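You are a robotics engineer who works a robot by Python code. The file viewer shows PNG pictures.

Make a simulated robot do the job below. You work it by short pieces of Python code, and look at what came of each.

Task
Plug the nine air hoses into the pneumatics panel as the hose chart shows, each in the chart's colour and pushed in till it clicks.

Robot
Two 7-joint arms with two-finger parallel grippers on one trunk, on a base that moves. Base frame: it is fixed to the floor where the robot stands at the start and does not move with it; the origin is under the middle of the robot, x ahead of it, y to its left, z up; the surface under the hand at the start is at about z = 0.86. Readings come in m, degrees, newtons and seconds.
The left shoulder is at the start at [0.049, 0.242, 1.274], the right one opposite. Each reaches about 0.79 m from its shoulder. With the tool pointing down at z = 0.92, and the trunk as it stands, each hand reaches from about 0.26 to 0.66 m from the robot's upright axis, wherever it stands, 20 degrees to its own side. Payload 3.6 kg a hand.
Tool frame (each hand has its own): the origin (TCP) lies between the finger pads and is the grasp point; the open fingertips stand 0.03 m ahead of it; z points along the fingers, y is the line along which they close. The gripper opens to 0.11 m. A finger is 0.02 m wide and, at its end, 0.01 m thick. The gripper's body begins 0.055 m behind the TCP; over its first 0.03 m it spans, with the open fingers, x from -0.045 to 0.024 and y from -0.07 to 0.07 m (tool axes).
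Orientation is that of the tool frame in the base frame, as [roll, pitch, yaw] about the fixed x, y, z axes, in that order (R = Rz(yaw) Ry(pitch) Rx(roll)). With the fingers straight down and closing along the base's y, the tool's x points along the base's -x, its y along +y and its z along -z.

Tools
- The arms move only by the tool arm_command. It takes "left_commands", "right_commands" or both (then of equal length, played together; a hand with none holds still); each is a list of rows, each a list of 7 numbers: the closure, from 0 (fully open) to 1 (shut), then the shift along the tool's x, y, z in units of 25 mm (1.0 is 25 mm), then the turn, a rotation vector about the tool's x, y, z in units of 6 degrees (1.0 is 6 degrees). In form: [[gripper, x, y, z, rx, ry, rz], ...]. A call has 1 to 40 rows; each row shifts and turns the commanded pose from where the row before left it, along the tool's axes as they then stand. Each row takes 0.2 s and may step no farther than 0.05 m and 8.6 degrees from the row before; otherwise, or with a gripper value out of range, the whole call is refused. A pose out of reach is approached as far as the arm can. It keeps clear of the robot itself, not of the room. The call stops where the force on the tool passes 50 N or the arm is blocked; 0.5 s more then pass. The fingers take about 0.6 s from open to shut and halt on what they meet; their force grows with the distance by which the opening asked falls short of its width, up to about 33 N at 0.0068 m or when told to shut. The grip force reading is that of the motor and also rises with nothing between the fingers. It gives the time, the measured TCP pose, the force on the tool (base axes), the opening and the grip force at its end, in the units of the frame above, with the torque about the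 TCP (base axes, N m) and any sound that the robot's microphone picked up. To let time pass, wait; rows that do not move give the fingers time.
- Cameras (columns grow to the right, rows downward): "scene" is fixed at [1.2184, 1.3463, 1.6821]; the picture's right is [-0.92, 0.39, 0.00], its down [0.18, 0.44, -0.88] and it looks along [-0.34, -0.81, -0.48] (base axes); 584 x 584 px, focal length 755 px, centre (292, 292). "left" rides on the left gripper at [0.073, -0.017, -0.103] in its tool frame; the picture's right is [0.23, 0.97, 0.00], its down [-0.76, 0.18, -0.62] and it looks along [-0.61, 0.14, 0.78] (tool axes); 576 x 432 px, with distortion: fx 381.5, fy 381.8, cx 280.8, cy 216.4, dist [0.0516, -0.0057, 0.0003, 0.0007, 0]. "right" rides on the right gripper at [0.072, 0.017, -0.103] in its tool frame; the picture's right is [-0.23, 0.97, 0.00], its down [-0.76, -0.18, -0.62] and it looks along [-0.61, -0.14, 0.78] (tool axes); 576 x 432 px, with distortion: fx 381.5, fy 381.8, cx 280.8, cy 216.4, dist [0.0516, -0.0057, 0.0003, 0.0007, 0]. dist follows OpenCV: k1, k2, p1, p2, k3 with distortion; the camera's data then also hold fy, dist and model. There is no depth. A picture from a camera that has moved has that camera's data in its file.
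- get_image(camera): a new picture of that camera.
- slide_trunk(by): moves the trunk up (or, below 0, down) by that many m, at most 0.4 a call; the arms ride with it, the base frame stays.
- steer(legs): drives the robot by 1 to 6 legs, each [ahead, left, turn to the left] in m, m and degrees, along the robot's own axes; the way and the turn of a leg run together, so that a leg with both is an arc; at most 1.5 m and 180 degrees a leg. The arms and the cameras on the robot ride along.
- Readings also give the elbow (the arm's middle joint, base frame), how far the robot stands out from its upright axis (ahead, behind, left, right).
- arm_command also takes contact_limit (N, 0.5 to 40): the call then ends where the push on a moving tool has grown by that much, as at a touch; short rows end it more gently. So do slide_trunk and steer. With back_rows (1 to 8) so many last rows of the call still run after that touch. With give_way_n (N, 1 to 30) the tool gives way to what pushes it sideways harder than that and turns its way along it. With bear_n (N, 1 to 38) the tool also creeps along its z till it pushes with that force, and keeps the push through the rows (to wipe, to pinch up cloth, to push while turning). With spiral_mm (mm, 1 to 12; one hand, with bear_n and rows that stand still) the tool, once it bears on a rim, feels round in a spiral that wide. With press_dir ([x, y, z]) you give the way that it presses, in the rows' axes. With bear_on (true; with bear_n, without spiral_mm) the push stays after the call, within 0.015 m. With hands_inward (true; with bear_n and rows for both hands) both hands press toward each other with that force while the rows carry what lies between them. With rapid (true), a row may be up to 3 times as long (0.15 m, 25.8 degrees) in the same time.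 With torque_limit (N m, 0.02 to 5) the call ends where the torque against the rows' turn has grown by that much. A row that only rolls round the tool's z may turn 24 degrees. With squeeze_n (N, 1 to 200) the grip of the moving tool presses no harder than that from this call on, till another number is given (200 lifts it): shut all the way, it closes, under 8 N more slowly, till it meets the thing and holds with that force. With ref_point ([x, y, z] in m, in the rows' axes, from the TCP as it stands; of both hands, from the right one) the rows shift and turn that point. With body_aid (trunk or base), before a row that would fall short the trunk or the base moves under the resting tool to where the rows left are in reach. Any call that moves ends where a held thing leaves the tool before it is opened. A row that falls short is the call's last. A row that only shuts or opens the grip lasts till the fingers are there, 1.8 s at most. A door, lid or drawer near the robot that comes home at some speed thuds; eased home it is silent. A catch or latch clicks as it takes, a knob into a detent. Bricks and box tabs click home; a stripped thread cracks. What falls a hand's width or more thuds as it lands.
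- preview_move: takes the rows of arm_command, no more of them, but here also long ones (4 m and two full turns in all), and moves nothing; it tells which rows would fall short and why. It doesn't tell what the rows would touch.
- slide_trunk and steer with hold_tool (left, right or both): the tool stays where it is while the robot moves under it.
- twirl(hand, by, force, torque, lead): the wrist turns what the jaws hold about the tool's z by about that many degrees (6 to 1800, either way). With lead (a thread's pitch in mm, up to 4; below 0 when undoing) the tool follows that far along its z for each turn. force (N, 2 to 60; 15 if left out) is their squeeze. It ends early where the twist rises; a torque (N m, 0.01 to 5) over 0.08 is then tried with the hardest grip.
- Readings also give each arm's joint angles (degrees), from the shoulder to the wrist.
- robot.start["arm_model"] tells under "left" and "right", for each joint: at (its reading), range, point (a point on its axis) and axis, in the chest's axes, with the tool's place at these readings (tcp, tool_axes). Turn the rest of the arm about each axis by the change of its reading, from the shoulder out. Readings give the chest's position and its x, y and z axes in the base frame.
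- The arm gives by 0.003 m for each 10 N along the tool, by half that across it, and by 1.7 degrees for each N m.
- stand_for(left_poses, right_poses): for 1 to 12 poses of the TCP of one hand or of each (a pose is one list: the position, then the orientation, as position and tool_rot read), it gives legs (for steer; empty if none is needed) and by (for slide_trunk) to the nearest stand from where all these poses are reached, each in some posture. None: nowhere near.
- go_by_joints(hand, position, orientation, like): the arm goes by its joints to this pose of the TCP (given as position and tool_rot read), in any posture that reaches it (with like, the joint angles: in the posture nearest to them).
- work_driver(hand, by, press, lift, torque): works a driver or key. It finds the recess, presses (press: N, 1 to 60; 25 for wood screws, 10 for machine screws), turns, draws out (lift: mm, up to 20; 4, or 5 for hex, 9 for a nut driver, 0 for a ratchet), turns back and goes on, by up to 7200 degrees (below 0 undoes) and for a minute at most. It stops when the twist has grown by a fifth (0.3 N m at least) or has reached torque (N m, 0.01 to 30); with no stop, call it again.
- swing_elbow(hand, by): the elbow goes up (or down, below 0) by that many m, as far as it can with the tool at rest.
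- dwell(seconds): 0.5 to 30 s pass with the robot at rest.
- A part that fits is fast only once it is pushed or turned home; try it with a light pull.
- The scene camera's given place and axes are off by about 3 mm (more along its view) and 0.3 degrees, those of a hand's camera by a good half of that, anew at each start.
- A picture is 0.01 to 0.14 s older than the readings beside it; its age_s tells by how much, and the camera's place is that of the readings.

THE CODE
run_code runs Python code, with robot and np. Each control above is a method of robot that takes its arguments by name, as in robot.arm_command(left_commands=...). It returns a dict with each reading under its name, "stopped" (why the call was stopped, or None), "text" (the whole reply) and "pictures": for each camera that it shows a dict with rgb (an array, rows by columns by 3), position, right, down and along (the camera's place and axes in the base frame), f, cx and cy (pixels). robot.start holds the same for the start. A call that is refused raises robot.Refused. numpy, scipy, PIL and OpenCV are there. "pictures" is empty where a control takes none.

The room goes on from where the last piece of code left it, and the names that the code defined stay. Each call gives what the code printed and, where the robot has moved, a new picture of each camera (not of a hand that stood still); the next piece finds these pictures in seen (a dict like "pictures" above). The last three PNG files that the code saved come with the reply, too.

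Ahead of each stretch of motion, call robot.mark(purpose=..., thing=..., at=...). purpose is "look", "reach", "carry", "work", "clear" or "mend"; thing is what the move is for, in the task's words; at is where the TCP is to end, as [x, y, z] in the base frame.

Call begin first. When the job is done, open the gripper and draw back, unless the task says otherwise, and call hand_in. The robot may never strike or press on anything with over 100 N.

Request:
begin()

```text
The code runs in /workdir/runs/start0.
time: 0.0
left_position: [0.3675, 0.3488, 1.2574]
left_tool_rot: [-180.0, 0.1, -179.9]
left_contact_force: [0.0, -0.2, 0.1]
left_torque: [0.0, 0.03, 0.03]
left_opening: 0.1101
left_grip_force: 0.1
left_joint angles: [132.8, 69.9, -101.3, 113.7, 163.9, -136.7, 97.5]
left_elbow: [0.1566, 0.5232, 1.3512]
right_position: [0.3417, -0.0603, 1.3015]
right_tool_rot: [-179.9, 0.0, -179.9]
right_contact_force: [-0.5, 0.2, 0.0]
right_torque: [-0.05, 0.02, 0.0]
right_opening: 0.1099
right_grip_force: 0.0
right_joint angles: [125.4, 23.6, -83.3, 105.9, -100.0, 123.5, -136.1]
right_elbow: [0.3046, -0.3383, 1.428]
trunk travel left (down, up): [-0.389, 0.374]
robot x, y, heading: [-0.0003, -0.0022, -0.0]
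stands out: [0.42, 0.285, 0.594, 0.398]
chest position: [0.028, 0.0011, 1.275]
chest axes: [[0.9968, 0.0, -0.0802], [0.0, 1.0, -0.0001], [0.0802, 0.0001, 0.9968]]
at 0 s; pictures: scene, right, left
```

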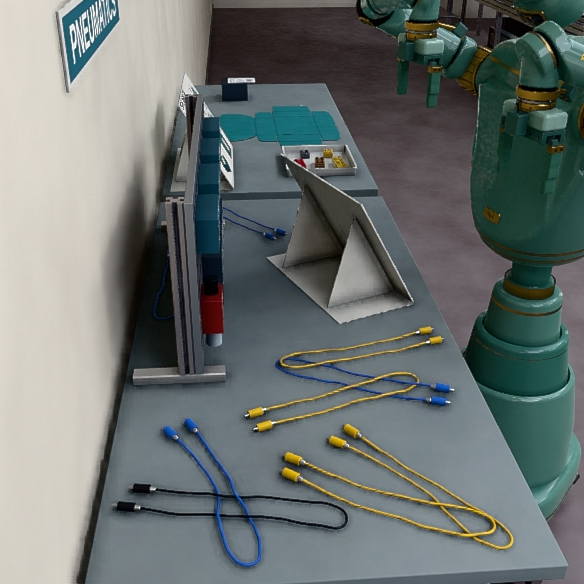

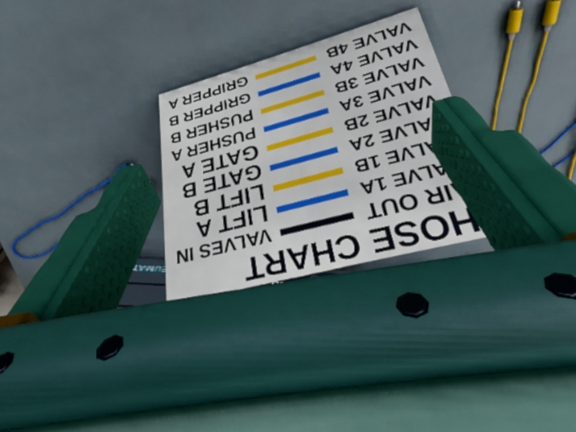

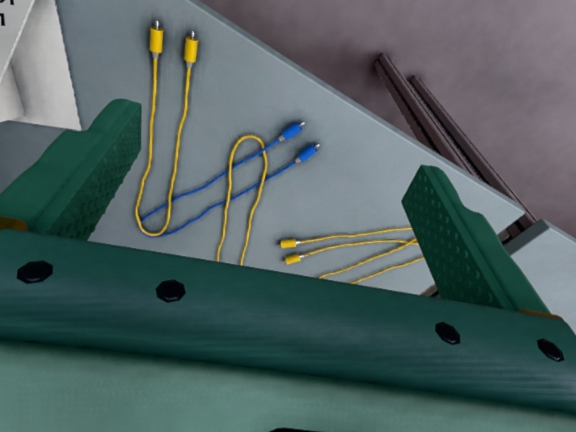

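```python
import numpy as np, cv2
from PIL import Image
print(robot.start.keys())
for k,v in robot.start['pictures'].items():
    print(k,{kk:(vv if kk!='rgb' else vv.shape) for kk,vv in v.items()})
print(robot.start['arm_model'])
def save(rgb,name,scale=2,crop=None,rot=False):
    im=rgb
    if crop is not None:
        x0,y0,x1,y1=crop
        im=im[y0:y1,x0:x1]
    im=cv2.resize(im,None,fx=scale,fy=scale,interpolation=cv2.INTER_CUBIC)
    if rot: im=im[::-1,::-1]
    Image.fromarray(np.ascontiguousarray(im)).save(name)
P=robot.start['pictures']
save(P['scene']['rgb'],'scene.png',2.5)
save(P['right']['rgb'],'right.png',2.5,rot=True)
save(P['left']['rgb'],'left.png',2.5,rot=True)
```

```text
dict_keys(['stopped', 'text', 'time', 'left_position', 'left_tool_rot', 'left_contact_force', 'left_torque', 'left_opening', 'left_grip_force', 'left_joint angles', 'left_elbow', 'right_position', 'right_tool_rot', 'right_contact_force', 'right_torque', 'right_opening', 'right_grip_force', 'right_joint angles', 'right_elbow', 'trunk travel left (down, up)', 'robot x, y, heading', 'stands out', 'chest position', 'chest axes', 'pictures', 'arm_model'])
scene {'position': array([1.2184, 1.3463, 1.6821]), 'right': array([-0.9229,  0.385 ,  0.    ]), 'down': array([ 0.1831,  0.4389, -0.8797]), 'along': array([-0.3387, -0.8119, -0.4756]), 'f': 755.4, 'cx': 292.0, 'cy': 292.0, 'age_s': 0.129, 'rgb': (584, 584, 3)}
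right {'position': array([ 0.2693, -0.0442,  1.4035]), 'right': array([2.271e-01, 9.739e-01, 1.000e-04]), 'down': array([ 0.7617, -0.1777,  0.623 ]), 'along': array([ 0.6068, -0.1414, -0.7821]), 'f': 381.5, 'cx': 280.8, 'cy': 216.4, 'fy': 381.8, 'dist': array([ 0.0516, -0.0057,  0.0003,  0.0007,  0.    ]), 'model': 'radial', 'age_s': 0.115, 'rgb': (432, 576, 3)}
left {'position': array([0.2945, 0.3314, 1.3611]), 'right': array([-2.280e-01,  9.736e-01, -1.000e-04]), 'down': array([0.7617, 0.1784, 0.623 ]), 'along': array([ 0.6065,  0.142 , -0.7823]), 'f': 381.5, 'cx': 280.8, 'cy': 216.4, 'fy': 381.8, 'dist': array([ 0.0516, -0.0057,  0.0003,  0.0007,  0.    ]), 'model': 'radial', 'age_s': 0.102, 'rgb': (432, 576, 3)}
{'left': {'at': [132.82, 69.9, -101.26, 113.65, 163.86, -136.75, 97.51], 'range': [[-66.0, 170.0], [-23.0, 147.0], [-147.0, 147.0], [2.0, 144.0], [-164.0, 164.0], [-164.0, 164.0], [-172.0, 172.0]], 'point': [[0.0195, 0.1735, 0.0003], [0.0195, 0.2415, 0.0003], [0.043, 0.3294, 0.0221], [0.1216, 0.5247, 0.0873], [0.1967, 0.4827, 0.1313], [0.3219, 0.3484, 0.1996], [0.3263, 0.3484, 0.1448]], 'axis': [[0.0, -1.0, -0.0001], [-0.68, -0.0001, 0.7332], [-0.2519, -0.9391, -0.2338], [0.5325, 0.0672, -0.8438], [-0.6391, 0.6855, -0.3487], [-0.8962, 0.1125, 0.4293], [-0.0807, 0.0001, 0.9967]], 'slides': [False, False, False, False, False, False, False], 'tcp': [0.3372, 0.3484, 0.0102], 'tool_axes': [[-0.9967, -0.001, -0.0807], [-0.0009, 1.0, -0.0002], [0.0807, -0.0001, -0.9967]]}, 'right': {'at': [125.39, 23.58, -83.28, 105.9, -100.05, 123.47, -136.14], 'range': [[-66.0, 170.0], [-23.0, 147.0], [-147.0, 147.0], [2.0, 144.0], [-164.0, 164.0], [-164.0, 164.0], [-172.0, 172.0]], 'point': [[0.0195, -0.1739, 0.0002], [0.0195, -0.2419, 0.0002], [0.0894, -0.2793, 0.0499], [0.26, -0.3402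, 0.1754], [0.2868, -0.2533, 0.2083], [0.2949, -0.0604, 0.2412], [0.2993, -0.0604, 0.1864]], 'axis': [[0.0, -1.0, -0.0001], [0.5795, 0.0001, -0.815], [0.7469, -0.4, 0.5311], [-0.6137, -0.1074, 0.7822], [0.0415, 0.985, 0.1678], [-0.5588, 0.6243, -0.5459], [0.0793, 0.0006, -0.9969]], 'slides': [False, False, False, False, False, False, False], 'tcp': [0.31, -0.0603, 0.0518], 'tool_axes': [[-0.9969, -0.0005, -0.0793], [-0.0006, 1.0, 0.0005], [0.0793, 0.0006, -0.9969]]}}
at 0 s; pictures: scene.png, right.png, left.png
```

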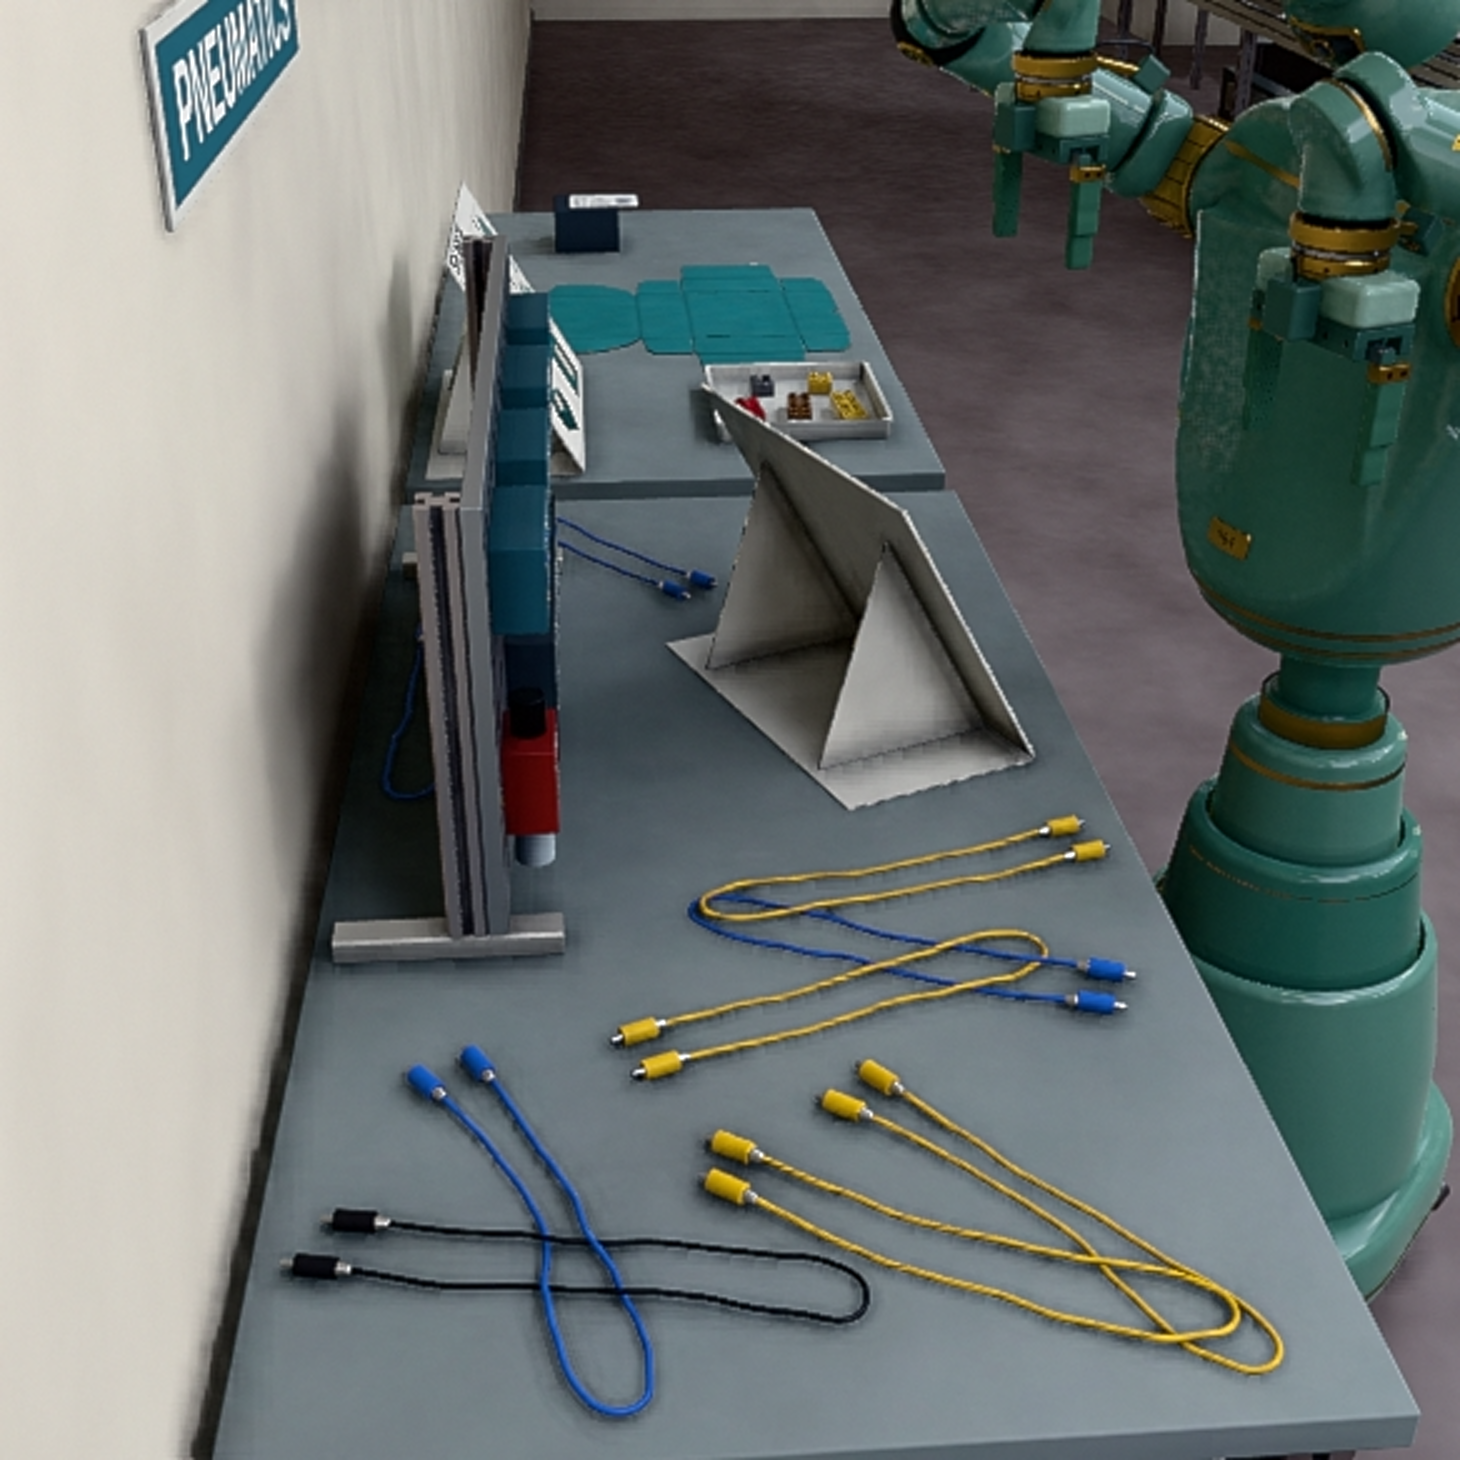

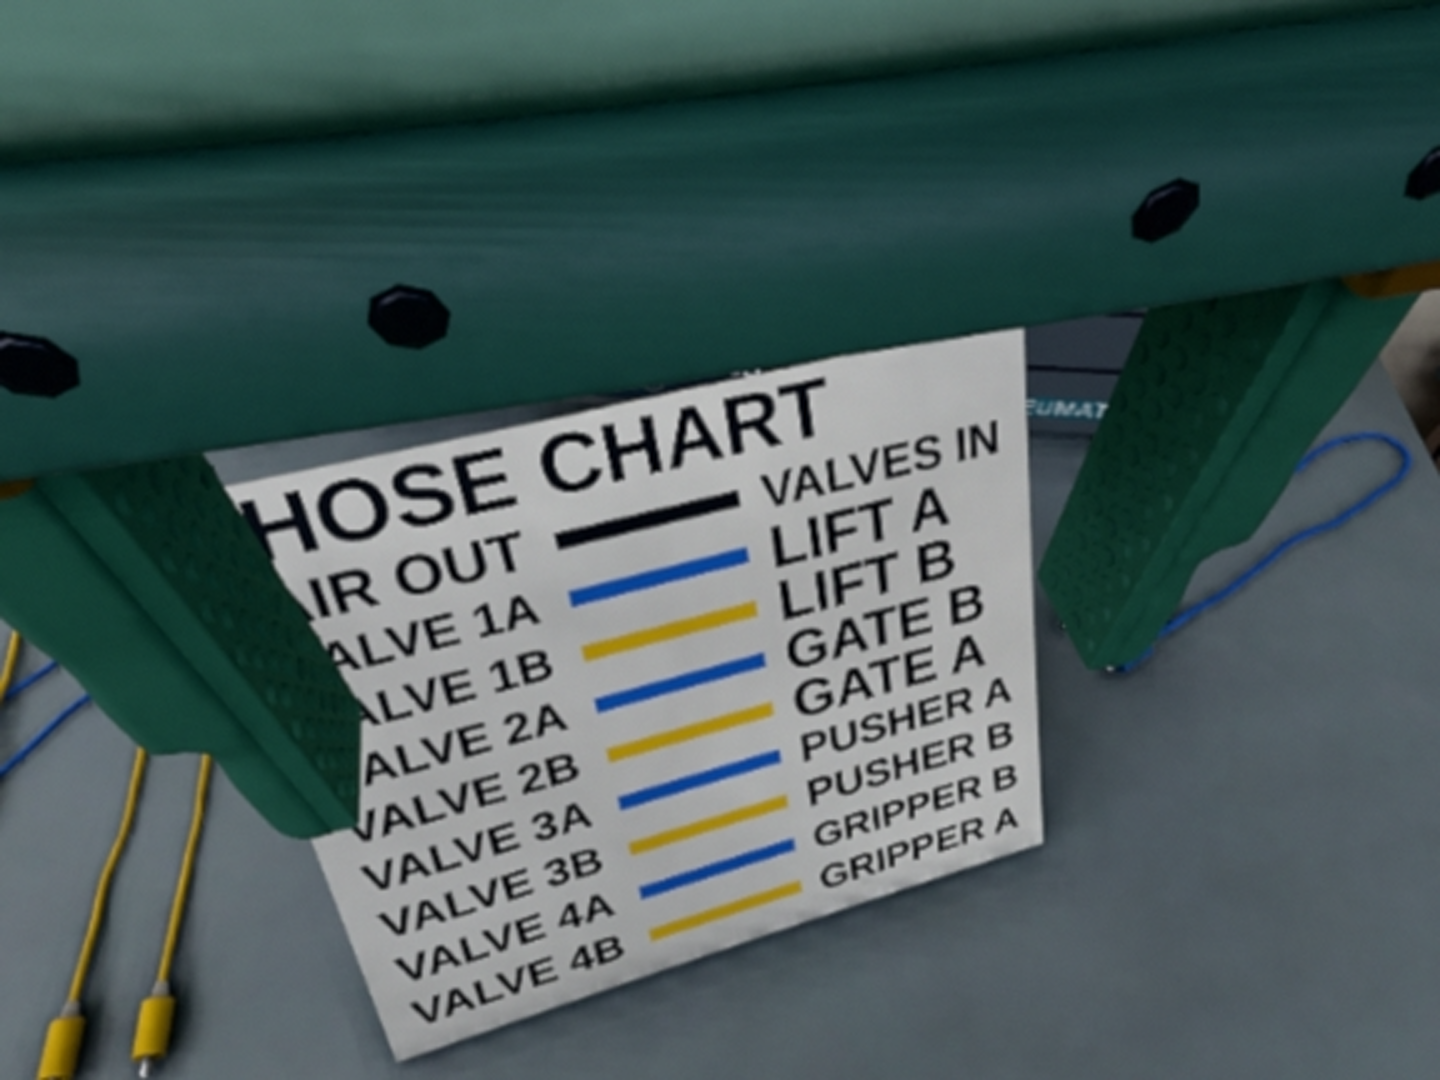

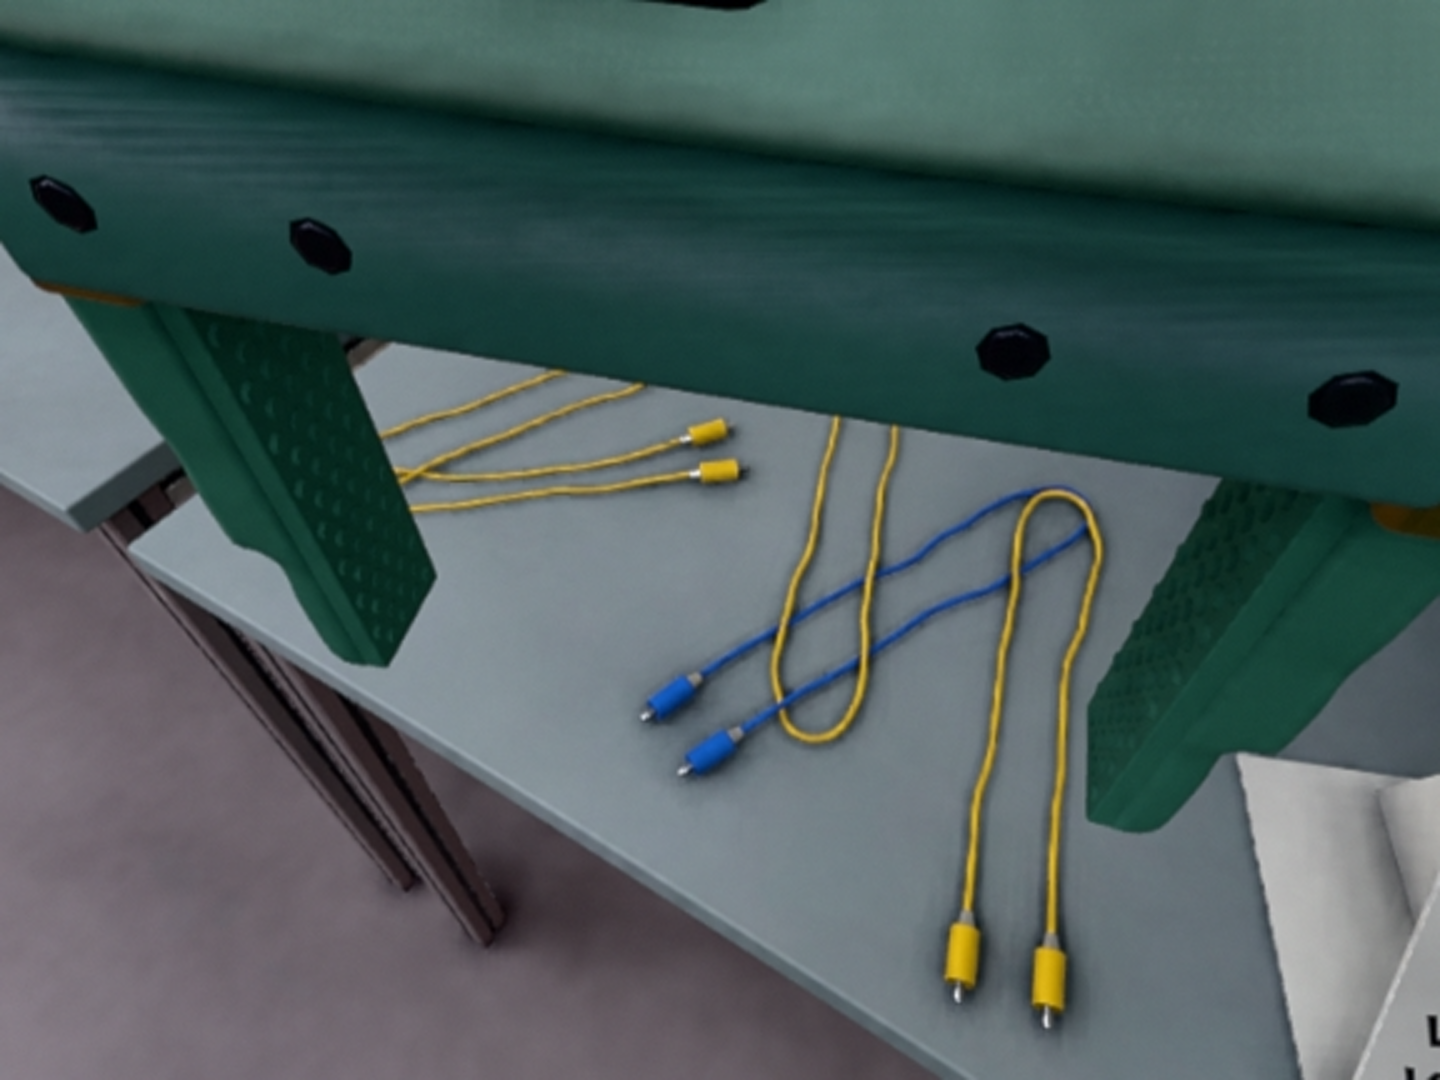

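```python
def ray(p,u,v):
    if 'dist' in p:
        K=np.array([[p['f'],0,p['cx']],[0,p['fy'],p['cy']],[0,0,1.]])
        x,y=cv2.undistortPoints(np.array([[[u,v]]],float),K,np.array(p['dist']))[0,0]
    else:
        x=(u-p['cx'])/p['f'];y=(v-p['cy'])/p['f']
    d=x*p['right']+y*p['down']+p['along']
    return np.array(p['position']),d/np.linalg.norm(d)
def onz(p,u,v,z=0.86):
    o,d=ray(p,u,v);return o+d*(z-o[2])/d[2]
def onplane(p,u,v,p0,n):
    o,d=ray(p,u,v);return o+d*np.dot(p0-o,n)/np.dot(d,n)
def proj(p,X):
    X=np.atleast_2d(X)-p['position']
    c=np.stack([X@p['right'],X@p['down'],X@p['along']],1)
    if 'dist' in p:
        K=np.array([[p['f'],0,p['cx']],[0,p['fy'],p['cy']],[0,0,1.]])
        return cv2.projectPoints(c,np.zeros(3),np.zeros(3),K,np.array(p['dist']))[0][:,0]
    return np.stack([p['cx']+p['f']*c[:,0]/c[:,2],p['cy']+p['f']*c[:,1]/c[:,2]],1)
def tri(obs):
    A=np.zeros((3,3));b=np.zeros(3)
    rs=[ray(*o) for o in obs]
    for o,d in rs:
        M=np.eye(3)-np.outer(d,d);A+=M;b+=M@o
    X=np.linalg.solve(A,b)
    return X,[np.linalg.norm(np.cross(X-o,d)) for o,d in rs]
np.set_printoptions(precision=4,suppress=True,linewidth=150)
S=P['scene'];L=P['left'];Rr=P['right']
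def s(u,v,k=2.5): return ((u+.5)/k-.5,(v+.5)/k-.5)
def r(u,v,k=2.5): return (575-((u+.5)/k-.5),431-((v+.5)/k-.5))
print(tri([(S,*s(1065,826)),(L,*r(1049,980))]))
print(tri([(S,*s(1090,851)),(L,*r(962,956))]))
print(tri([(S,*s(1107,970)),(L,*r(711,751))]))
print(tri([(S,*s(1097,1002)),(L,*r(671,697))]))
print(tri([(S,*s(878,1076)),(L,*r(719,471))]))
print(tri([(S,*s(843,1105)),(L,*r(708,432))]))
print(tri([(S,*s(1065,826)),(Rr,*r(152,1027))]))
for n,uv in dict(tabNR=(1419,1412),tabFR=(955,492),tabFL=(402,508),tabL=(215,1455),chartA=(1035,757),chartB=(851,808),chartC=(666,646),footA=(565,950),footB=(334,962),
   blueA=(702,579),blueB=(674,590),loop=(400,798),y1=(638,1031),y2=(659,1064),y3=(733,1146),y4=(727,1186),b1=(477,1063),b2=(425,1082),k1=(354,1221),k2=(315,1266)).items():
    print(n,onz(S,*s(*uv),0.86))
```

```text
(array([0.447 , 0.2148, 0.8679]), [np.float64(0.0012472945658445343), np.float64(0.0012472945658447384)])
(array([0.4483, 0.2556, 0.8671]), [np.float64(0.0011079071253236302), np.float64(0.0011079071253236583)])
(array([0.5248, 0.4007, 0.8662]), [np.float64(0.0010328327035077484), np.float64(0.0010328327035076684)])
(array([0.5527, 0.4317, 0.8662]), [np.float64(0.0008060039965203224), np.float64(0.0008060039965201768)])
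(array([0.7343, 0.4465, 0.8655]), [np.float64(0.0004124184609152685), np.float64(0.0004124184609153278)])
(array([0.7694, 0.4638, 0.8652]), [np.float64(0.00012182662657587465), np.float64(0.00012182662657611586)])
(array([0.4465, 0.2146, 0.867 ]), [np.float64(0.0007519532150543389), np.float64(0.0007519532150545223)])
tabNR [0.587  0.8142 0.86  ]
tabFR [ 0.1548 -0.5075  0.86  ]
tabFL [ 0.777  -0.7114  0.86  ]
tabL [1.2018 0.5892 0.86  ]
chartA [0.4013 0.0929 0.86  ]
chartB [0.5917 0.1098 0.86  ]
chartC [ 0.6241 -0.2462  0.86  ]
footA [0.8819 0.2154 0.86  ]
footB [1.0459 0.1638 0.86  ]
blueA [ 0.5294 -0.3856  0.86  ]
blueB [ 0.5676 -0.3703  0.86  ]
loop [ 0.9418 -0.0544  0.86  ]
y1 [0.8654 0.3298 0.86  ]
y2 [0.8648 0.3701 0.86  ]
y3 [0.8503 0.4678 0.86  ]
y4 [0.8684 0.5012 0.86  ]
b1 [0.9804 0.3207 0.86  ]
b2 [1.0188 0.3269 0.86  ]
k1 [1.0934 0.4415 0.86  ]
k2 [1.1236 0.4705 0.86  ]
at 0 s; pictures: none, as the robot has not moved
```

```python
ang=np.radians(-18.1)
N=np.array([np.cos(ang),np.sin(ang),0]);T=np.array([-np.sin(ang),np.cos(ang),0]);Z=np.array([0,0,1.])
M=np.stack([N,T,Z],1)
def tb(X): return np.array(X)@M
def bs(X): return M@np.array(X,float)
ims=[robot.get_image(camera='scene')['pictures']['scene'] for i in range(6)]
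avg=np.mean([i['rgb'] for i in ims],0).astype(np.uint8)
S0=dict(ims[0]);S0['rgb']=avg
save(avg,'a.png',6,crop=(120,170,310,400))
save(avg,'b.png',6,crop=(140,70,300,250))
print('loop right',tb(onz(Rr,15,250)),'plug',tb(onz(Rr,128,166)))
for n,uv in dict(footA=(565,950),footB=(334,962),footfar=(405,575),blueA=(702,579),blueB=(674,590),loop=(400,798),l2=(420,640),y1=(638,1031),y2=(659,1064),y3=(733,1146),y4=(727,1186),b1=(477,1063),b2=(425,1082),k1=(354,1221),k2=(315,1266)).items():
    print(n,tb(onz(S,*s(*uv),0.866)))
for n,uv in dict(top1=(470,508),top2=(505,238),cyl1a=(545,548),cyl1b=(545,630),cyl2=(545,450),cyl3=(546,372),cyl4=(546,318),red1=(556,738),red2=(556,830)).items():
    print(n,[tb(onplane(S,*s(*uv),bs([nn,0,0]),N)) for nn in (0.775,0.82)])
print('chart',tb(tri([(S,*s(703,386)),(Rr,*r(1023,328))])[0]),tb(onz(Rr,*r(1043,843))),tb(onz(Rr,*r(398,1060))),tb(onz(S,*s(1035,757))))
```

```text
loop right [ 0.8268 -0.4204  0.86  ] plug [ 0.6177 -0.179   0.86  ]
footA [0.7712 0.4874 0.866 ]
footB [0.9418 0.4892 0.866 ]
footfar [ 0.9406 -0.2243  0.866 ]
blueA [ 0.6238 -0.1885  0.866 ]
blueB [ 0.6551 -0.1623  0.866 ]
loop [0.9109 0.2512 0.866 ]
l2 [ 0.9141 -0.0608  0.866 ]
y1 [0.7203 0.5902 0.866 ]
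y2 [0.7073 0.628  0.866 ]
y3 [0.6635 0.7158 0.866 ]
y4 [0.6703 0.7529 0.866 ]
b1 [0.8316 0.6171 0.866 ]
b2 [0.8659 0.6348 0.866 ]
k1 [0.9009 0.7659 0.866 ]
k2 [0.9205 0.8026 0.866 ]
top1 [array([0.775 , 1.1356, 1.4762]), array([0.82  , 0.4667, 1.2127])]
top2 [array([0.775 , 0.7621, 1.4638]), array([ 0.82  , -0.385 ,  1.1844])]
cyl1a [array([0.775 , 0.3337, 1.1263]), array([ 0.82  , -1.3618,  0.4149])]
cyl1b [array([0.775 , 0.4434, 1.1099]), array([ 0.82  , -1.1115,  0.3774])]
cyl2 [array([0.775 , 0.1817, 1.1491]), array([ 0.82  , -1.7082,  0.4669])]
cyl3 [array([ 0.775 , -0.0005,  1.1572]), array([ 0.82  , -2.1236,  0.4852])]
cyl4 [array([ 0.775 , -0.1161,  1.1734]), array([ 0.82  , -2.3872,  0.5224])]
red1 [array([0.775 , 0.2906, 0.9398]), array([ 0.82  , -1.4599, -0.0103])]
red2 [array([0.775 , 0.4261, 0.9339]), array([ 0.82  , -1.151 , -0.0237])]
chart [ 0.629  -0.0592  1.1203] [ 0.4922 -0.1164  0.86  ] [0.3535 0.2187 0.86  ] [0.3526 0.213  0.86  ]
at 0 s; pictures: a.png, b.png
```

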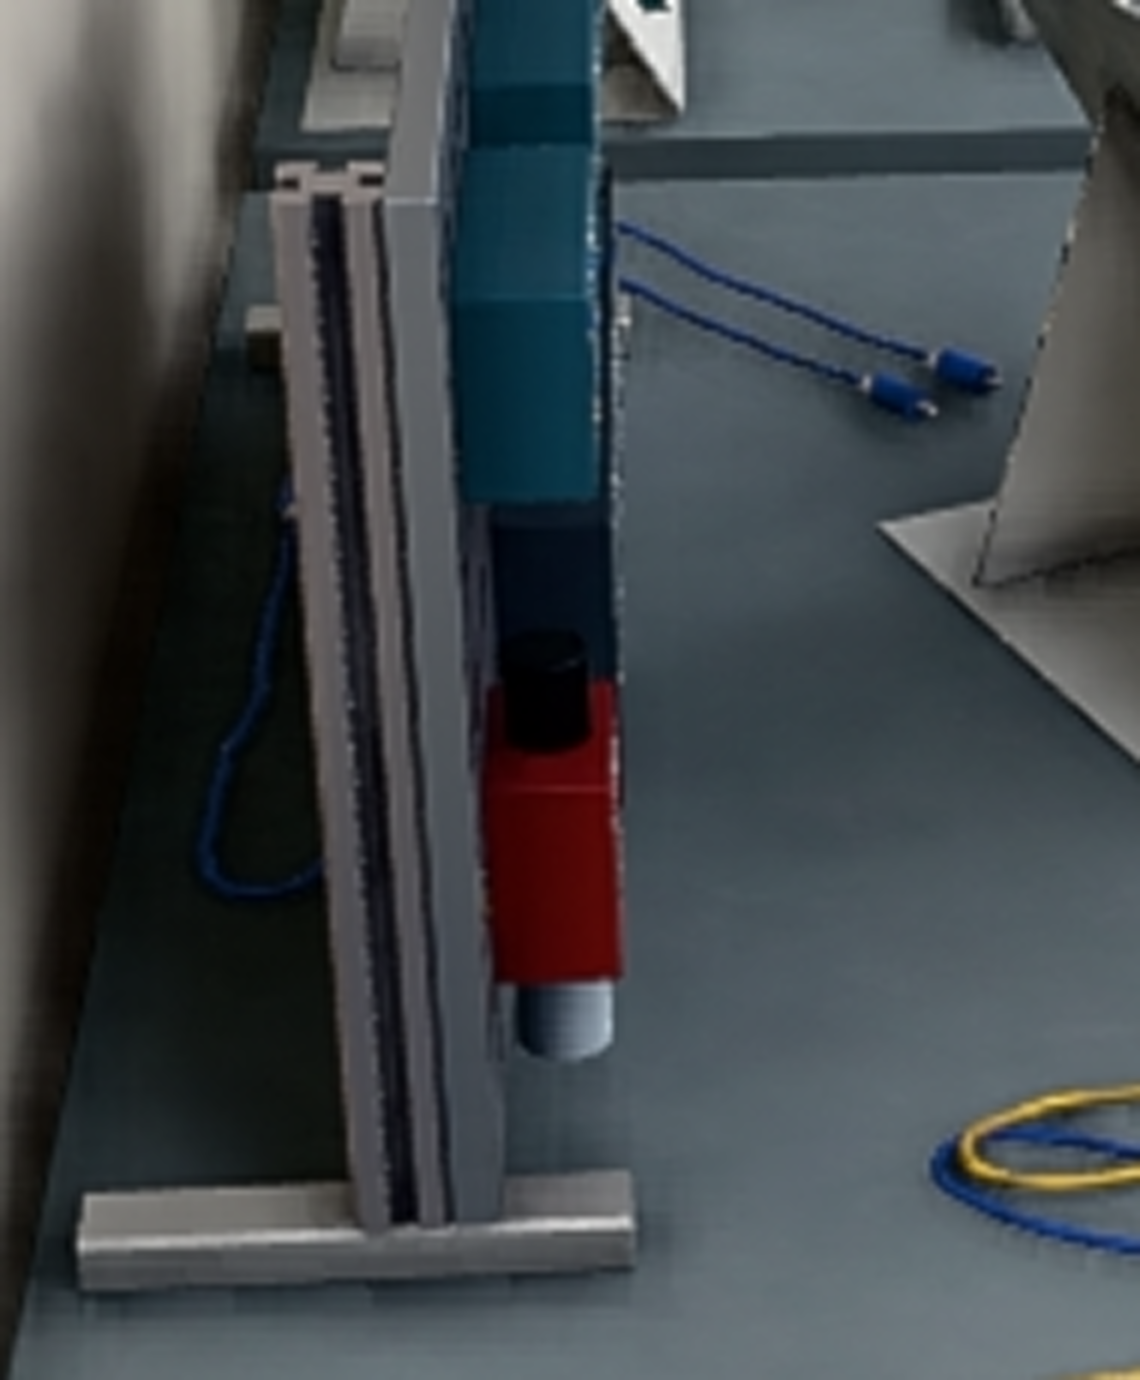

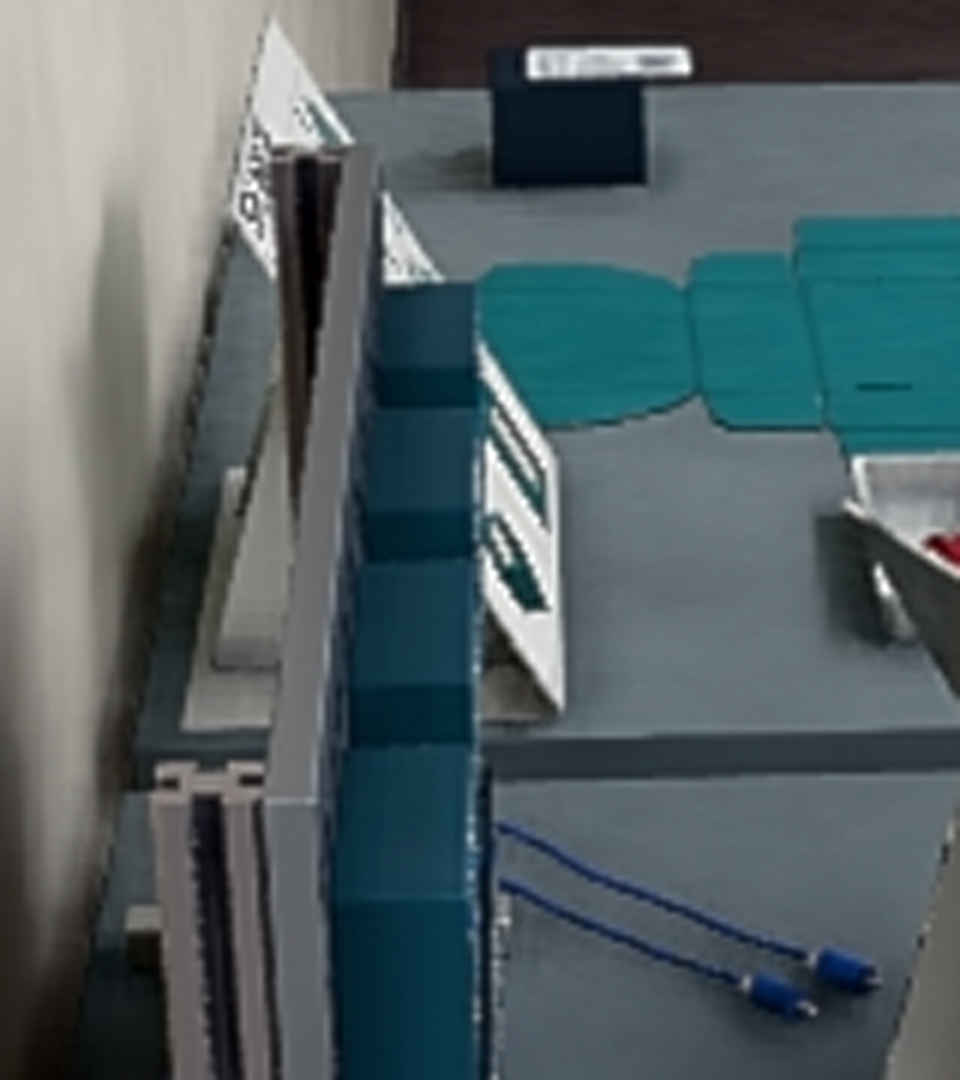

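```python
from scipy.spatial.transform import Rotation as Rot
# wall/floor junction far away
for uv in [(531,22),(520,150),(512,205)]:
    print('floor',tb(onz(S,*s(*uv),0.0)))
# table back edge
for uv in [(215,1455),(320,930),(402,508)]:
    print('back edge',tb(onz(S,*s(*uv),0.86)))
# column: intersect with the vertical plane through the robot's axis facing the camera
v=np.array([1.2184,1.3463,0]);v/=np.linalg.norm(v)
for n,uv in dict(neckL=(1280,670),neckR=(1375,670),ringL=(1258,705),ringR=(1392,715),s1L=(1222,745),s1R=(1407,760),s2L=(1182,840),s2R=(1423,860),s3R=(1437,960),s3Rb=(1437,1100),baseR=(1452,1140),chestL=(1178,470),chestB=(1210,600)).items():
    X=onplane(S,*s(*uv),np.zeros(3),v);print(n,X,np.hypot(X[0],X[1]))
for n,uv in dict(post_tl=(120+275/6,170+205/6),post_tr=(120+385/6,170+205/6),plate_tr=(120+435/6,170+205/6),post_bl=(120+360/6,170+1228/6),post_br=(120+452/6,170+1222/6),plate_br=(120+500/6,170+1218/6),foot_tl=(120+80/6,170+1240/6),foot_bl=(120+80/6,170+1290/6),foot_tr=(120+633/6,170+1218/6)).items():
    print(n,tb(onplane(S,uv[0]-.5,uv[1]-.5,bs([0,0.48,0]),T)))
def Rtool(zdir,xhint):
    z=np.array(zdir,float);z/=np.linalg.norm(z);x=np.array(xhint,float);x-=z*(x@z);x/=np.linalg.norm(x)
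    return np.stack([x,np.cross(z,x),z],1)
def pose6(p,R): return list(map(float,p))+list(map(float,Rot.from_matrix(R).as_euler('xyz',degrees=True)))
for nm,p,zd,xh in [('down',[0.9,-0.08,0.89],[0,0,-1],[0,1,0]),('fromright',[0.9,-0.1,0.89],[0,1,-0.8],[0,0,1]),('fromleft',[0.9,0.26,0.89],[0,-1,-0.8],[0,0,1]),('black',[0.9,0.77,0.89],[1,0,-1],[0,0,-1])]:
    R=M@Rtool(zd,xh)
    for h in ('left','right'):
        try:
            o=robot.stand_for(**{h+'_poses':[pose6(bs(p),R)]});print(nm,h,o['text'])
        except Exception as e: print(nm,h,e)
```

```text
floor [  0.9896 -10.638    0.    ]
floor [ 0.9855 -6.8031  0.    ]
floor [ 0.997  -5.7652  0.    ]
back edge [0.9593 0.9334 0.86  ]
back edge [0.9584 0.4373 0.86  ]
back edge [ 0.9596 -0.4348  0.86  ]
neckL [ 0.0352 -0.0319  0.8188] 0.047518643655386814
neckR [-0.0321  0.029   0.8339] 0.043231715105304935
ringL [ 0.0474 -0.0429  0.7755] 0.06386263511301318
ringR [-0.0497  0.045   0.787 ] 0.06703251913980514
s1L [ 0.0697 -0.0631  0.7227] 0.09403110994854383
s1R [-0.0662  0.0599  0.7389] 0.08933085543844459
s2L [ 0.0903 -0.0817  0.5995] 0.12181772204545434
s2R [-0.0917  0.083   0.6257] 0.12367882614960987
s3R [-0.1169  0.1058  0.5067] 0.15767068365114859
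s3Rb [-0.1397  0.1264  0.3249] 0.18838076889147154
baseR [-0.1578  0.1428  0.2748] 0.21279838733202736
chestL [ 0.1281 -0.116   1.0193] 0.17282406176178167
chestB [ 0.0932 -0.0844  0.8853] 0.125745947628459
post_tl [0.8558 0.48   1.2177]
post_tr [0.8258 0.48   1.2168]
plate_tr [0.8121 0.48   1.2163]
post_bl [0.8565 0.48   0.8781]
post_br [0.828  0.48   0.8788]
plate_br [0.8131 0.48   0.8795]
foot_tl [0.9424 0.48   0.8783]
foot_bl [0.9442 0.48   0.8596]
foot_tr [0.772  0.48   0.8773]
down left legs: [[0.15, -0.15, 0.0], [0.0, 0.0, -90.0]]
by: -0.1
down right legs: [[0.15, -0.15, 0.0], [0.0, 0.0, 30.0]]
by: -0.1
fromright left legs: [[0.15, -0.15, 0.0], [0.0, 0.0, -90.0]]
by: -0.1
fromright right legs: [[0.15, -0.15, 0.0], [0.0, 0.0, 30.0]]
by: -0.1
fromleft left legs: [[0.3, 0.3, 0.0], [0.0, 0.0, -90.0]]
by: -0.1
fromleft right legs: [[0.3, 0.3, 0.0], [0.0, 0.0, 60.0]]
by: -0.1
black left legs: [[0.3, 0.375, 0.0], [0.0, 0.0, -60.0]]
by: -0.1
black right legs: [[0.3, 0.375, 0.0], [0.0, 0.0, 60.0]]
by: -0.1
at 0 s; pictures: scene
```

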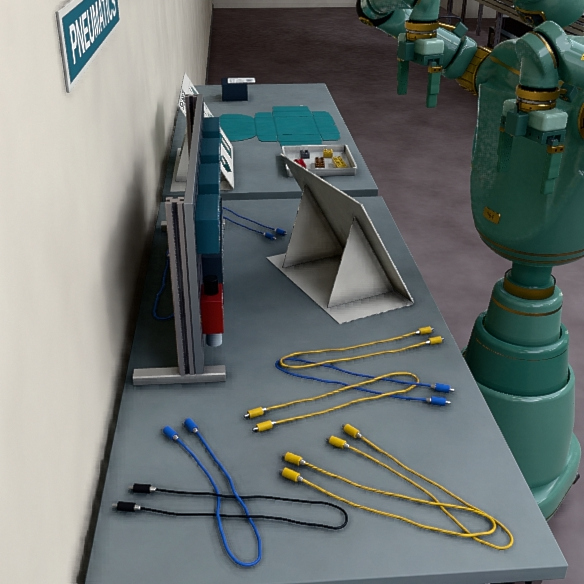

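```python
lib = r'''
import numpy as np
from scipy.spatial.transform import Rotation as Rot, Slerp
'''
from scipy.spatial.transform import Slerp
AM=robot.start['arm_model']
def fk_chest(h,q):
    m=AM[h];R=np.eye(3);p=np.zeros(3);pts=[];axs=[];Rs=[]
    for i in range(7):
        a=np.array(m['axis'][i]);a=a/np.linalg.norm(a);c=np.array(m['point'][i])
        pts.append(R@c+p);axs.append(R@a)
        Ri=Rot.from_rotvec(a*np.radians(q[i]-m['at'][i])).as_matrix()
        p=p+R@(c-Ri@c);R=R@Ri;Rs.append(R)
    return R@np.array(m['tcp'])+p,R@np.array(m['tool_axes']).T,np.array(pts),np.array(axs)
last=dict(robot.start)
def upd(o):
    global last
    for k,v in o.items():
        if k not in('pictures',): last[k]=v
    return o
def cur(h):
    return np.array(last[h+'_position']),Rot.from_euler('xyz',last[h+'_tool_rot'],degrees=True).as_matrix()
def chest():
    return np.array(last['chest position']),np.array(last['chest axes']).T
def fk(h,q,ch=None):
    c,C=ch if ch is not None else chest()
    p,R,pts,axs=fk_chest(h,q)
    return c+C@p,C@R,c+pts@C.T,axs@C.T
for h in('left','right'):
    p,R,pts,axs=fk(h,last[h+'_joint angles']);print(p,cur(h)[0],pts[3],last[h+'_elbow'],np.abs(R-cur(h)[1]).max())
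def rows_from(p0,R0,poses,grips):
    rows=[];p,R=p0,R0
    for (p1,R1),g in zip(poses,grips):
        d=R.T@(p1-p)/0.025;w=np.degrees(Rot.from_matrix(R.T@R1).as_rotvec())/6
        rows.append([float(np.clip(g,0,1)),*map(float,d),*map(float,w)]);p,R=p1,R1
    return rows
def smooth_path(wps,vmax=0.04,wmax=7.5,n=None,blend=0.25,ease=True):
    """wps: list of (p,R). Corners are rounded; returns poses, one per row."""
    ps=np.array([w[0] for w in wps]);Rs=[w[1] for w in wps]
    cost=[max(np.linalg.norm(ps[i+1]-ps[i])/vmax,np.degrees(Rot.from_matrix(Rs[i].T@Rs[i+1]).magnitude())/wmax,1e-3) for i in range(len(wps)-1)]
    cs=np.r_[0,np.cumsum(cost)];tot=cs[-1]
    sl=Slerp(cs,Rot.from_matrix(np.array(Rs)))
    def lin(s):
        s=np.clip(s,0,tot);return np.array([np.interp(s,cs,ps[:,k]) for k in range(3)]),sl(s)
    def at(s):
        for i in range(1,len(wps)-1):
            b=min(cost[i-1]*0.5,cost[i]*0.5,2.5)*min(1,blend*4)
            if b>1e-6 and abs(s-cs[i])<b:
                u=(s-cs[i]+b)/(2*b);(pa,Ra),(pb,Rb),(pc,Rc)=lin(cs[i]-b),lin(cs[i]),lin(cs[i]+b)
                p=(1-u)**2*pa+2*u*(1-u)*pb+u*u*pc
                w=(1-u)**2*(Rb.inv()*Ra).as_rotvec()+u*u*(Rb.inv()*Rc).as_rotvec()
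                return p,(Rb*Rot.from_rotvec(w)).as_matrix()
        p,R=lin(s);return p,R.as_matrix()
    def prof(n):
        v=np.ones(n)
        if ease:
            for k,f in enumerate((0.4,0.8)):
                if k<n: v[k]=min(v[k],f)
            for k,f in enumerate((0.3,0.7)):
                if k<n: v[n-1-k]=min(v[n-1-k],f)
        return v
    if n is None:
        n=1
        while prof(n).sum()<tot: n+=1
    v=prof(n);ss=np.cumsum(v)/v.sum()*tot
    return [at(s) for s in ss]
def tiltR(yaw,tilt,roll=0,flip=False):
    """plug axis heading yaw (deg, table frame, 0 = toward the panel), tool leaning back from the vertical by tilt, rolled about the plug axis"""
    R0=np.array([[-1,0,0],[0,1,0],[0,0,-1.]])
    if flip: R0=R0@np.diag([-1,-1,1.])
    return M@Rot.from_euler('z',yaw,degrees=True).as_matrix()@Rot.from_euler('x',roll,degrees=True).as_matrix()@Rot.from_euler('y',-tilt,degrees=True).as_matrix()@R0
print(tiltR(0,45))
for h,pp,yaw in (('left',[0.36,0.40,1.22],-25),('right',[0.42,0.03,1.30],12)):
    p0,R0=cur(h)
    poses=smooth_path([(p0,R0),(bs(pp),tiltR(yaw,42))])
    o=robot.preview_move(**{h+'_commands':rows_from(p0,R0,poses,[0]*len(poses))});print(o.keys(),o['text'])
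```

```text
[0.3647 0.3492 1.2577] [0.3675 0.3488 1.2574] [0.1562 0.5258 1.3522] [0.1566, 0.5232, 1.3512] 0.0028799517393322174
[ 0.341  -0.0594  1.3018] [ 0.3417 -0.0603  1.3015] [ 0.3012 -0.3392  1.429 ] [0.3046, -0.3383, 1.428] 0.0025182479666349946
[[-0.6721  0.3107  0.6721]
 [ 0.2197  0.9505 -0.2197]
 [-0.7071  0.     -0.7071]]
dict_keys(['stopped', 'text', 'every row is in reach', 'pictures']) every row is in reach
dict_keys(['stopped', 'text', 'every row is in reach', 'pictures']) every row is in reach
at 0 s; pictures: scene
```

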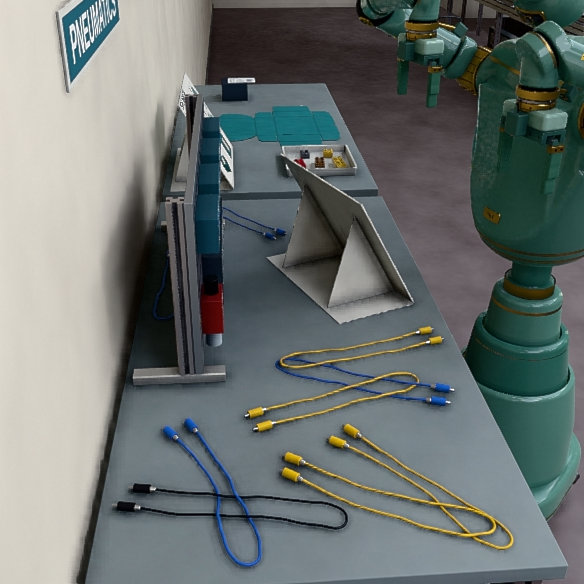

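```python
CAM={}
for h in('left','right'):
    p,R=np.array(robot.start[h+'_position']),Rot.from_euler('xyz',robot.start[h+'_tool_rot'],degrees=True).as_matrix()
    c=P[h];CAM[h]=dict(pos=R.T@(c['position']-p),right=R.T@c['right'],down=R.T@c['down'],along=R.T@c['along'])
    print(h,CAM[h])
def camat(h,p,R):
    c=dict(P[h]);c['position']=p+R@CAM[h]['pos']
    for k in('right','down','along'): c[k]=R@CAM[h][k]
    return c
def box_edges(lo,hi):
    E=[]
    for a in range(3):
        b,c=[k for k in range(3) if k!=a]
        for vb in(lo[b],hi[b]):
            for vc in(lo[c],hi[c]):
                p=np.zeros(3);q=np.zeros(3);p[a]=lo[a];q[a]=hi[a];p[b]=q[b]=vb;p[c]=q[c]=vc;E.append((p,q))
    return E
CH=[np.array(x) for x in ([0.353,0.216,0.86],[0.492,-0.116,0.86],[0.629,-0.059,1.12],[0.49,0.273,1.12])]
EDG=box_edges([0.812,-0.22,0.88],[0.827,0.48,1.217])+[(CH[i],CH[(i+1)%4]) for i in range(4)]
def simview(h,p,R,E=None):
    c=camat(h,p,R);im=P[h]['rgb'].copy()
    for a,b in (E or EDG):
        X=np.array([bs(a+(b-a)*u) for u in np.linspace(0,1,60)])
        d=X-c['position'];ok=(d@c['along'])/np.linalg.norm(d,axis=1)>0.6
        for uv in proj(c,X)[ok]: cv2.circle(im,(int(uv[0]),int(uv[1])),2,(255,0,0),-1)
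    return im[::-1,::-1]
ims=[simview('left',bs([0.36,0.40,1.22]),tiltR(-25,42)),simview('right',bs([0.42,0.03,1.30]),tiltR(12,42)),
     simview('left',bs([0.40,0.44,1.17]),tiltR(-32,48)),simview('right',bs([0.46,0.03,1.30]),tiltR(15,32))]
Image.fromarray(np.vstack([np.hstack(ims[:2]),np.hstack(ims[2:])])).save('a.png')
```

```text
left {'pos': array([ 0.0728, -0.0173, -0.1038]), 'right': array([ 0.2263,  0.974 , -0.0003]), 'down': array([-0.7631,  0.1771, -0.6217]), 'along': array([-0.6054,  0.1409,  0.7834])}
right {'pos': array([ 0.0724,  0.016 , -0.102 ]), 'right': array([-0.2288,  0.9735, -0.0018]), 'down': array([-0.7614, -0.1801, -0.6227]), 'along': array([-0.6066, -0.1411,  0.7823])}
at 0 s; pictures: a.png
```

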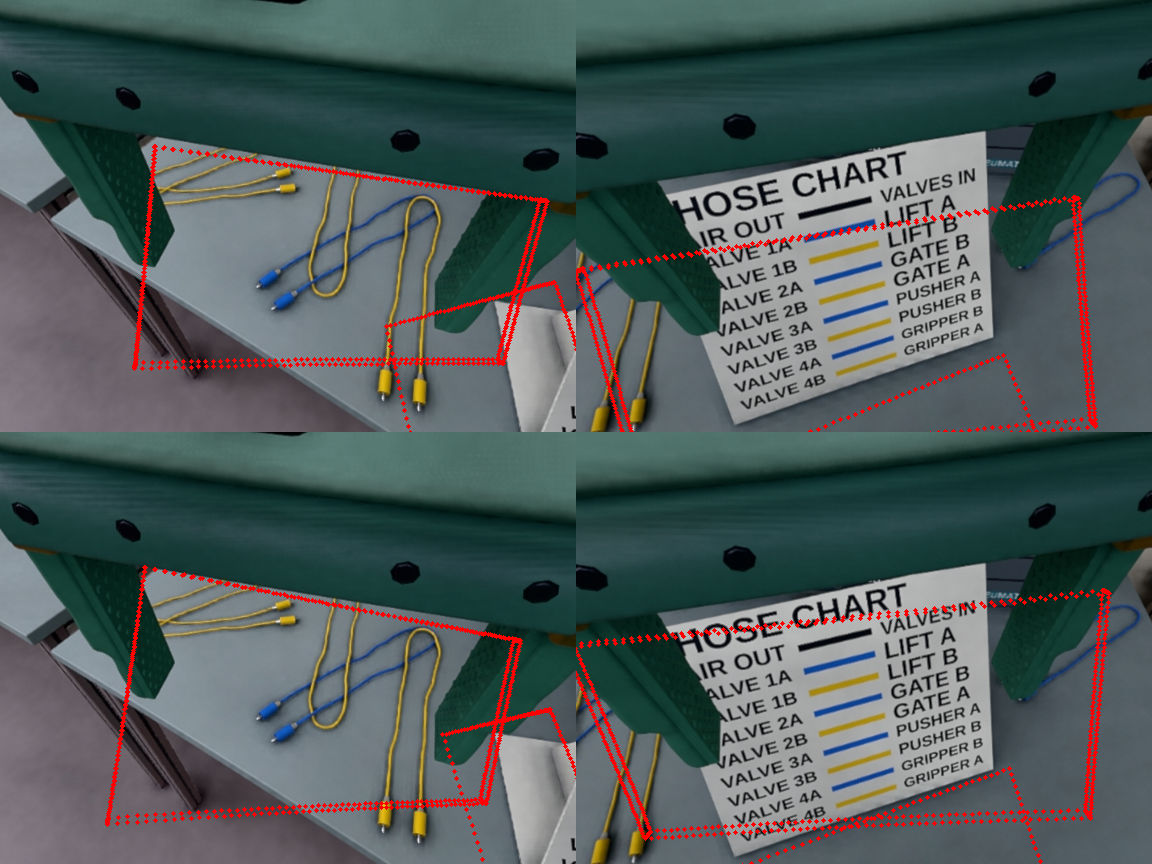

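```python
def two(wl,wr,gl,gr,**kw):
    n=max(len(smooth_path([cur('left')]+wl)),len(smooth_path([cur('right')]+wr)))
    a=smooth_path([cur('left')]+wl,n=n);b=smooth_path([cur('right')]+wr,n=n)
    return dict(left_commands=rows_from(*cur('left'),a,[gl]*n),right_commands=rows_from(*cur('right'),b,[gr]*n))
tl=(bs([0.39,0.42,1.22]),tiltR(-25,54));tr=(bs([0.44,0.03,1.31]),tiltR(10,43))
cmd=two([tl],[tr],0,0)
print(robot.preview_move(**cmd)['text'])
robot.mark(purpose='look',thing='pneumatics panel',at=list(map(float,tl[0])))
o=upd(robot.arm_command(**cmd));print(o['text'])
def grab(cam,n=4):
    ims=[robot.get_image(camera=cam)['pictures'][cam] for i in range(n)]
    c=dict(ims[-1]);c['rgb']=np.mean([i['rgb'] for i in ims],0).astype(np.uint8);return c
L1=grab('left');R1=grab('right')
save(L1['rgb'],'left.png',3,crop=(0,0,576,320),rot=True);save(R1['rgb'],'right.png',3,crop=(0,0,576,320),rot=True)
print(tl[0],tr[0])
```

```text
every row is in reach
time: 2.6
left_position: [0.5013, 0.2787, 1.2209]
left_tool_rot: [179.8, 53.6, 137.0]
left_contact_force: [-0.1, -0.9, 0.3]
left_torque: [-0.01, -0.01, 0.01]
left_opening: 0.1101
left_grip_force: 0.0
left_joint angles: [94.9, 76.4, -79.0, 115.0, 113.5, -54.4, 9.2]
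left_elbow: [0.1481, 0.5392, 1.2793]
right_position: [0.4291, -0.1076, 1.3078]
right_tool_rot: [179.7, 42.9, 171.8]
right_contact_force: [-0.4, -0.6, -1.1]
right_torque: [-0.04, -0.01, -0.02]
right_opening: 0.1099
right_grip_force: 0.0
right_joint angles: [133.3, 31.2, -94.2, 122.3, -132.7, 112.0, -119.1]
right_elbow: [0.27, -0.3793, 1.4484]
left joints allow a turn about the tool's z of: [180.0, -160.0]
right joints allow a turn about the tool's z of: [310.0, -60.0]
trunk travel left (down, up): [-0.389, 0.374]
robot x, y, heading: [-0.0003, -0.0022, -0.0]
stands out: [0.567, 0.285, 0.606, 0.439]
chest position: [0.028, 0.0008, 1.275]
chest axes: [[0.9968, 0.0, -0.0803], [0.0, 1.0, 0.0001], [0.0803, -0.0001, 0.9968]]
[0.5012 0.2781 1.22  ] [ 0.4275 -0.1082  1.31  ]
at 3 s; pictures: scene, right, left, left.png, right.png
```

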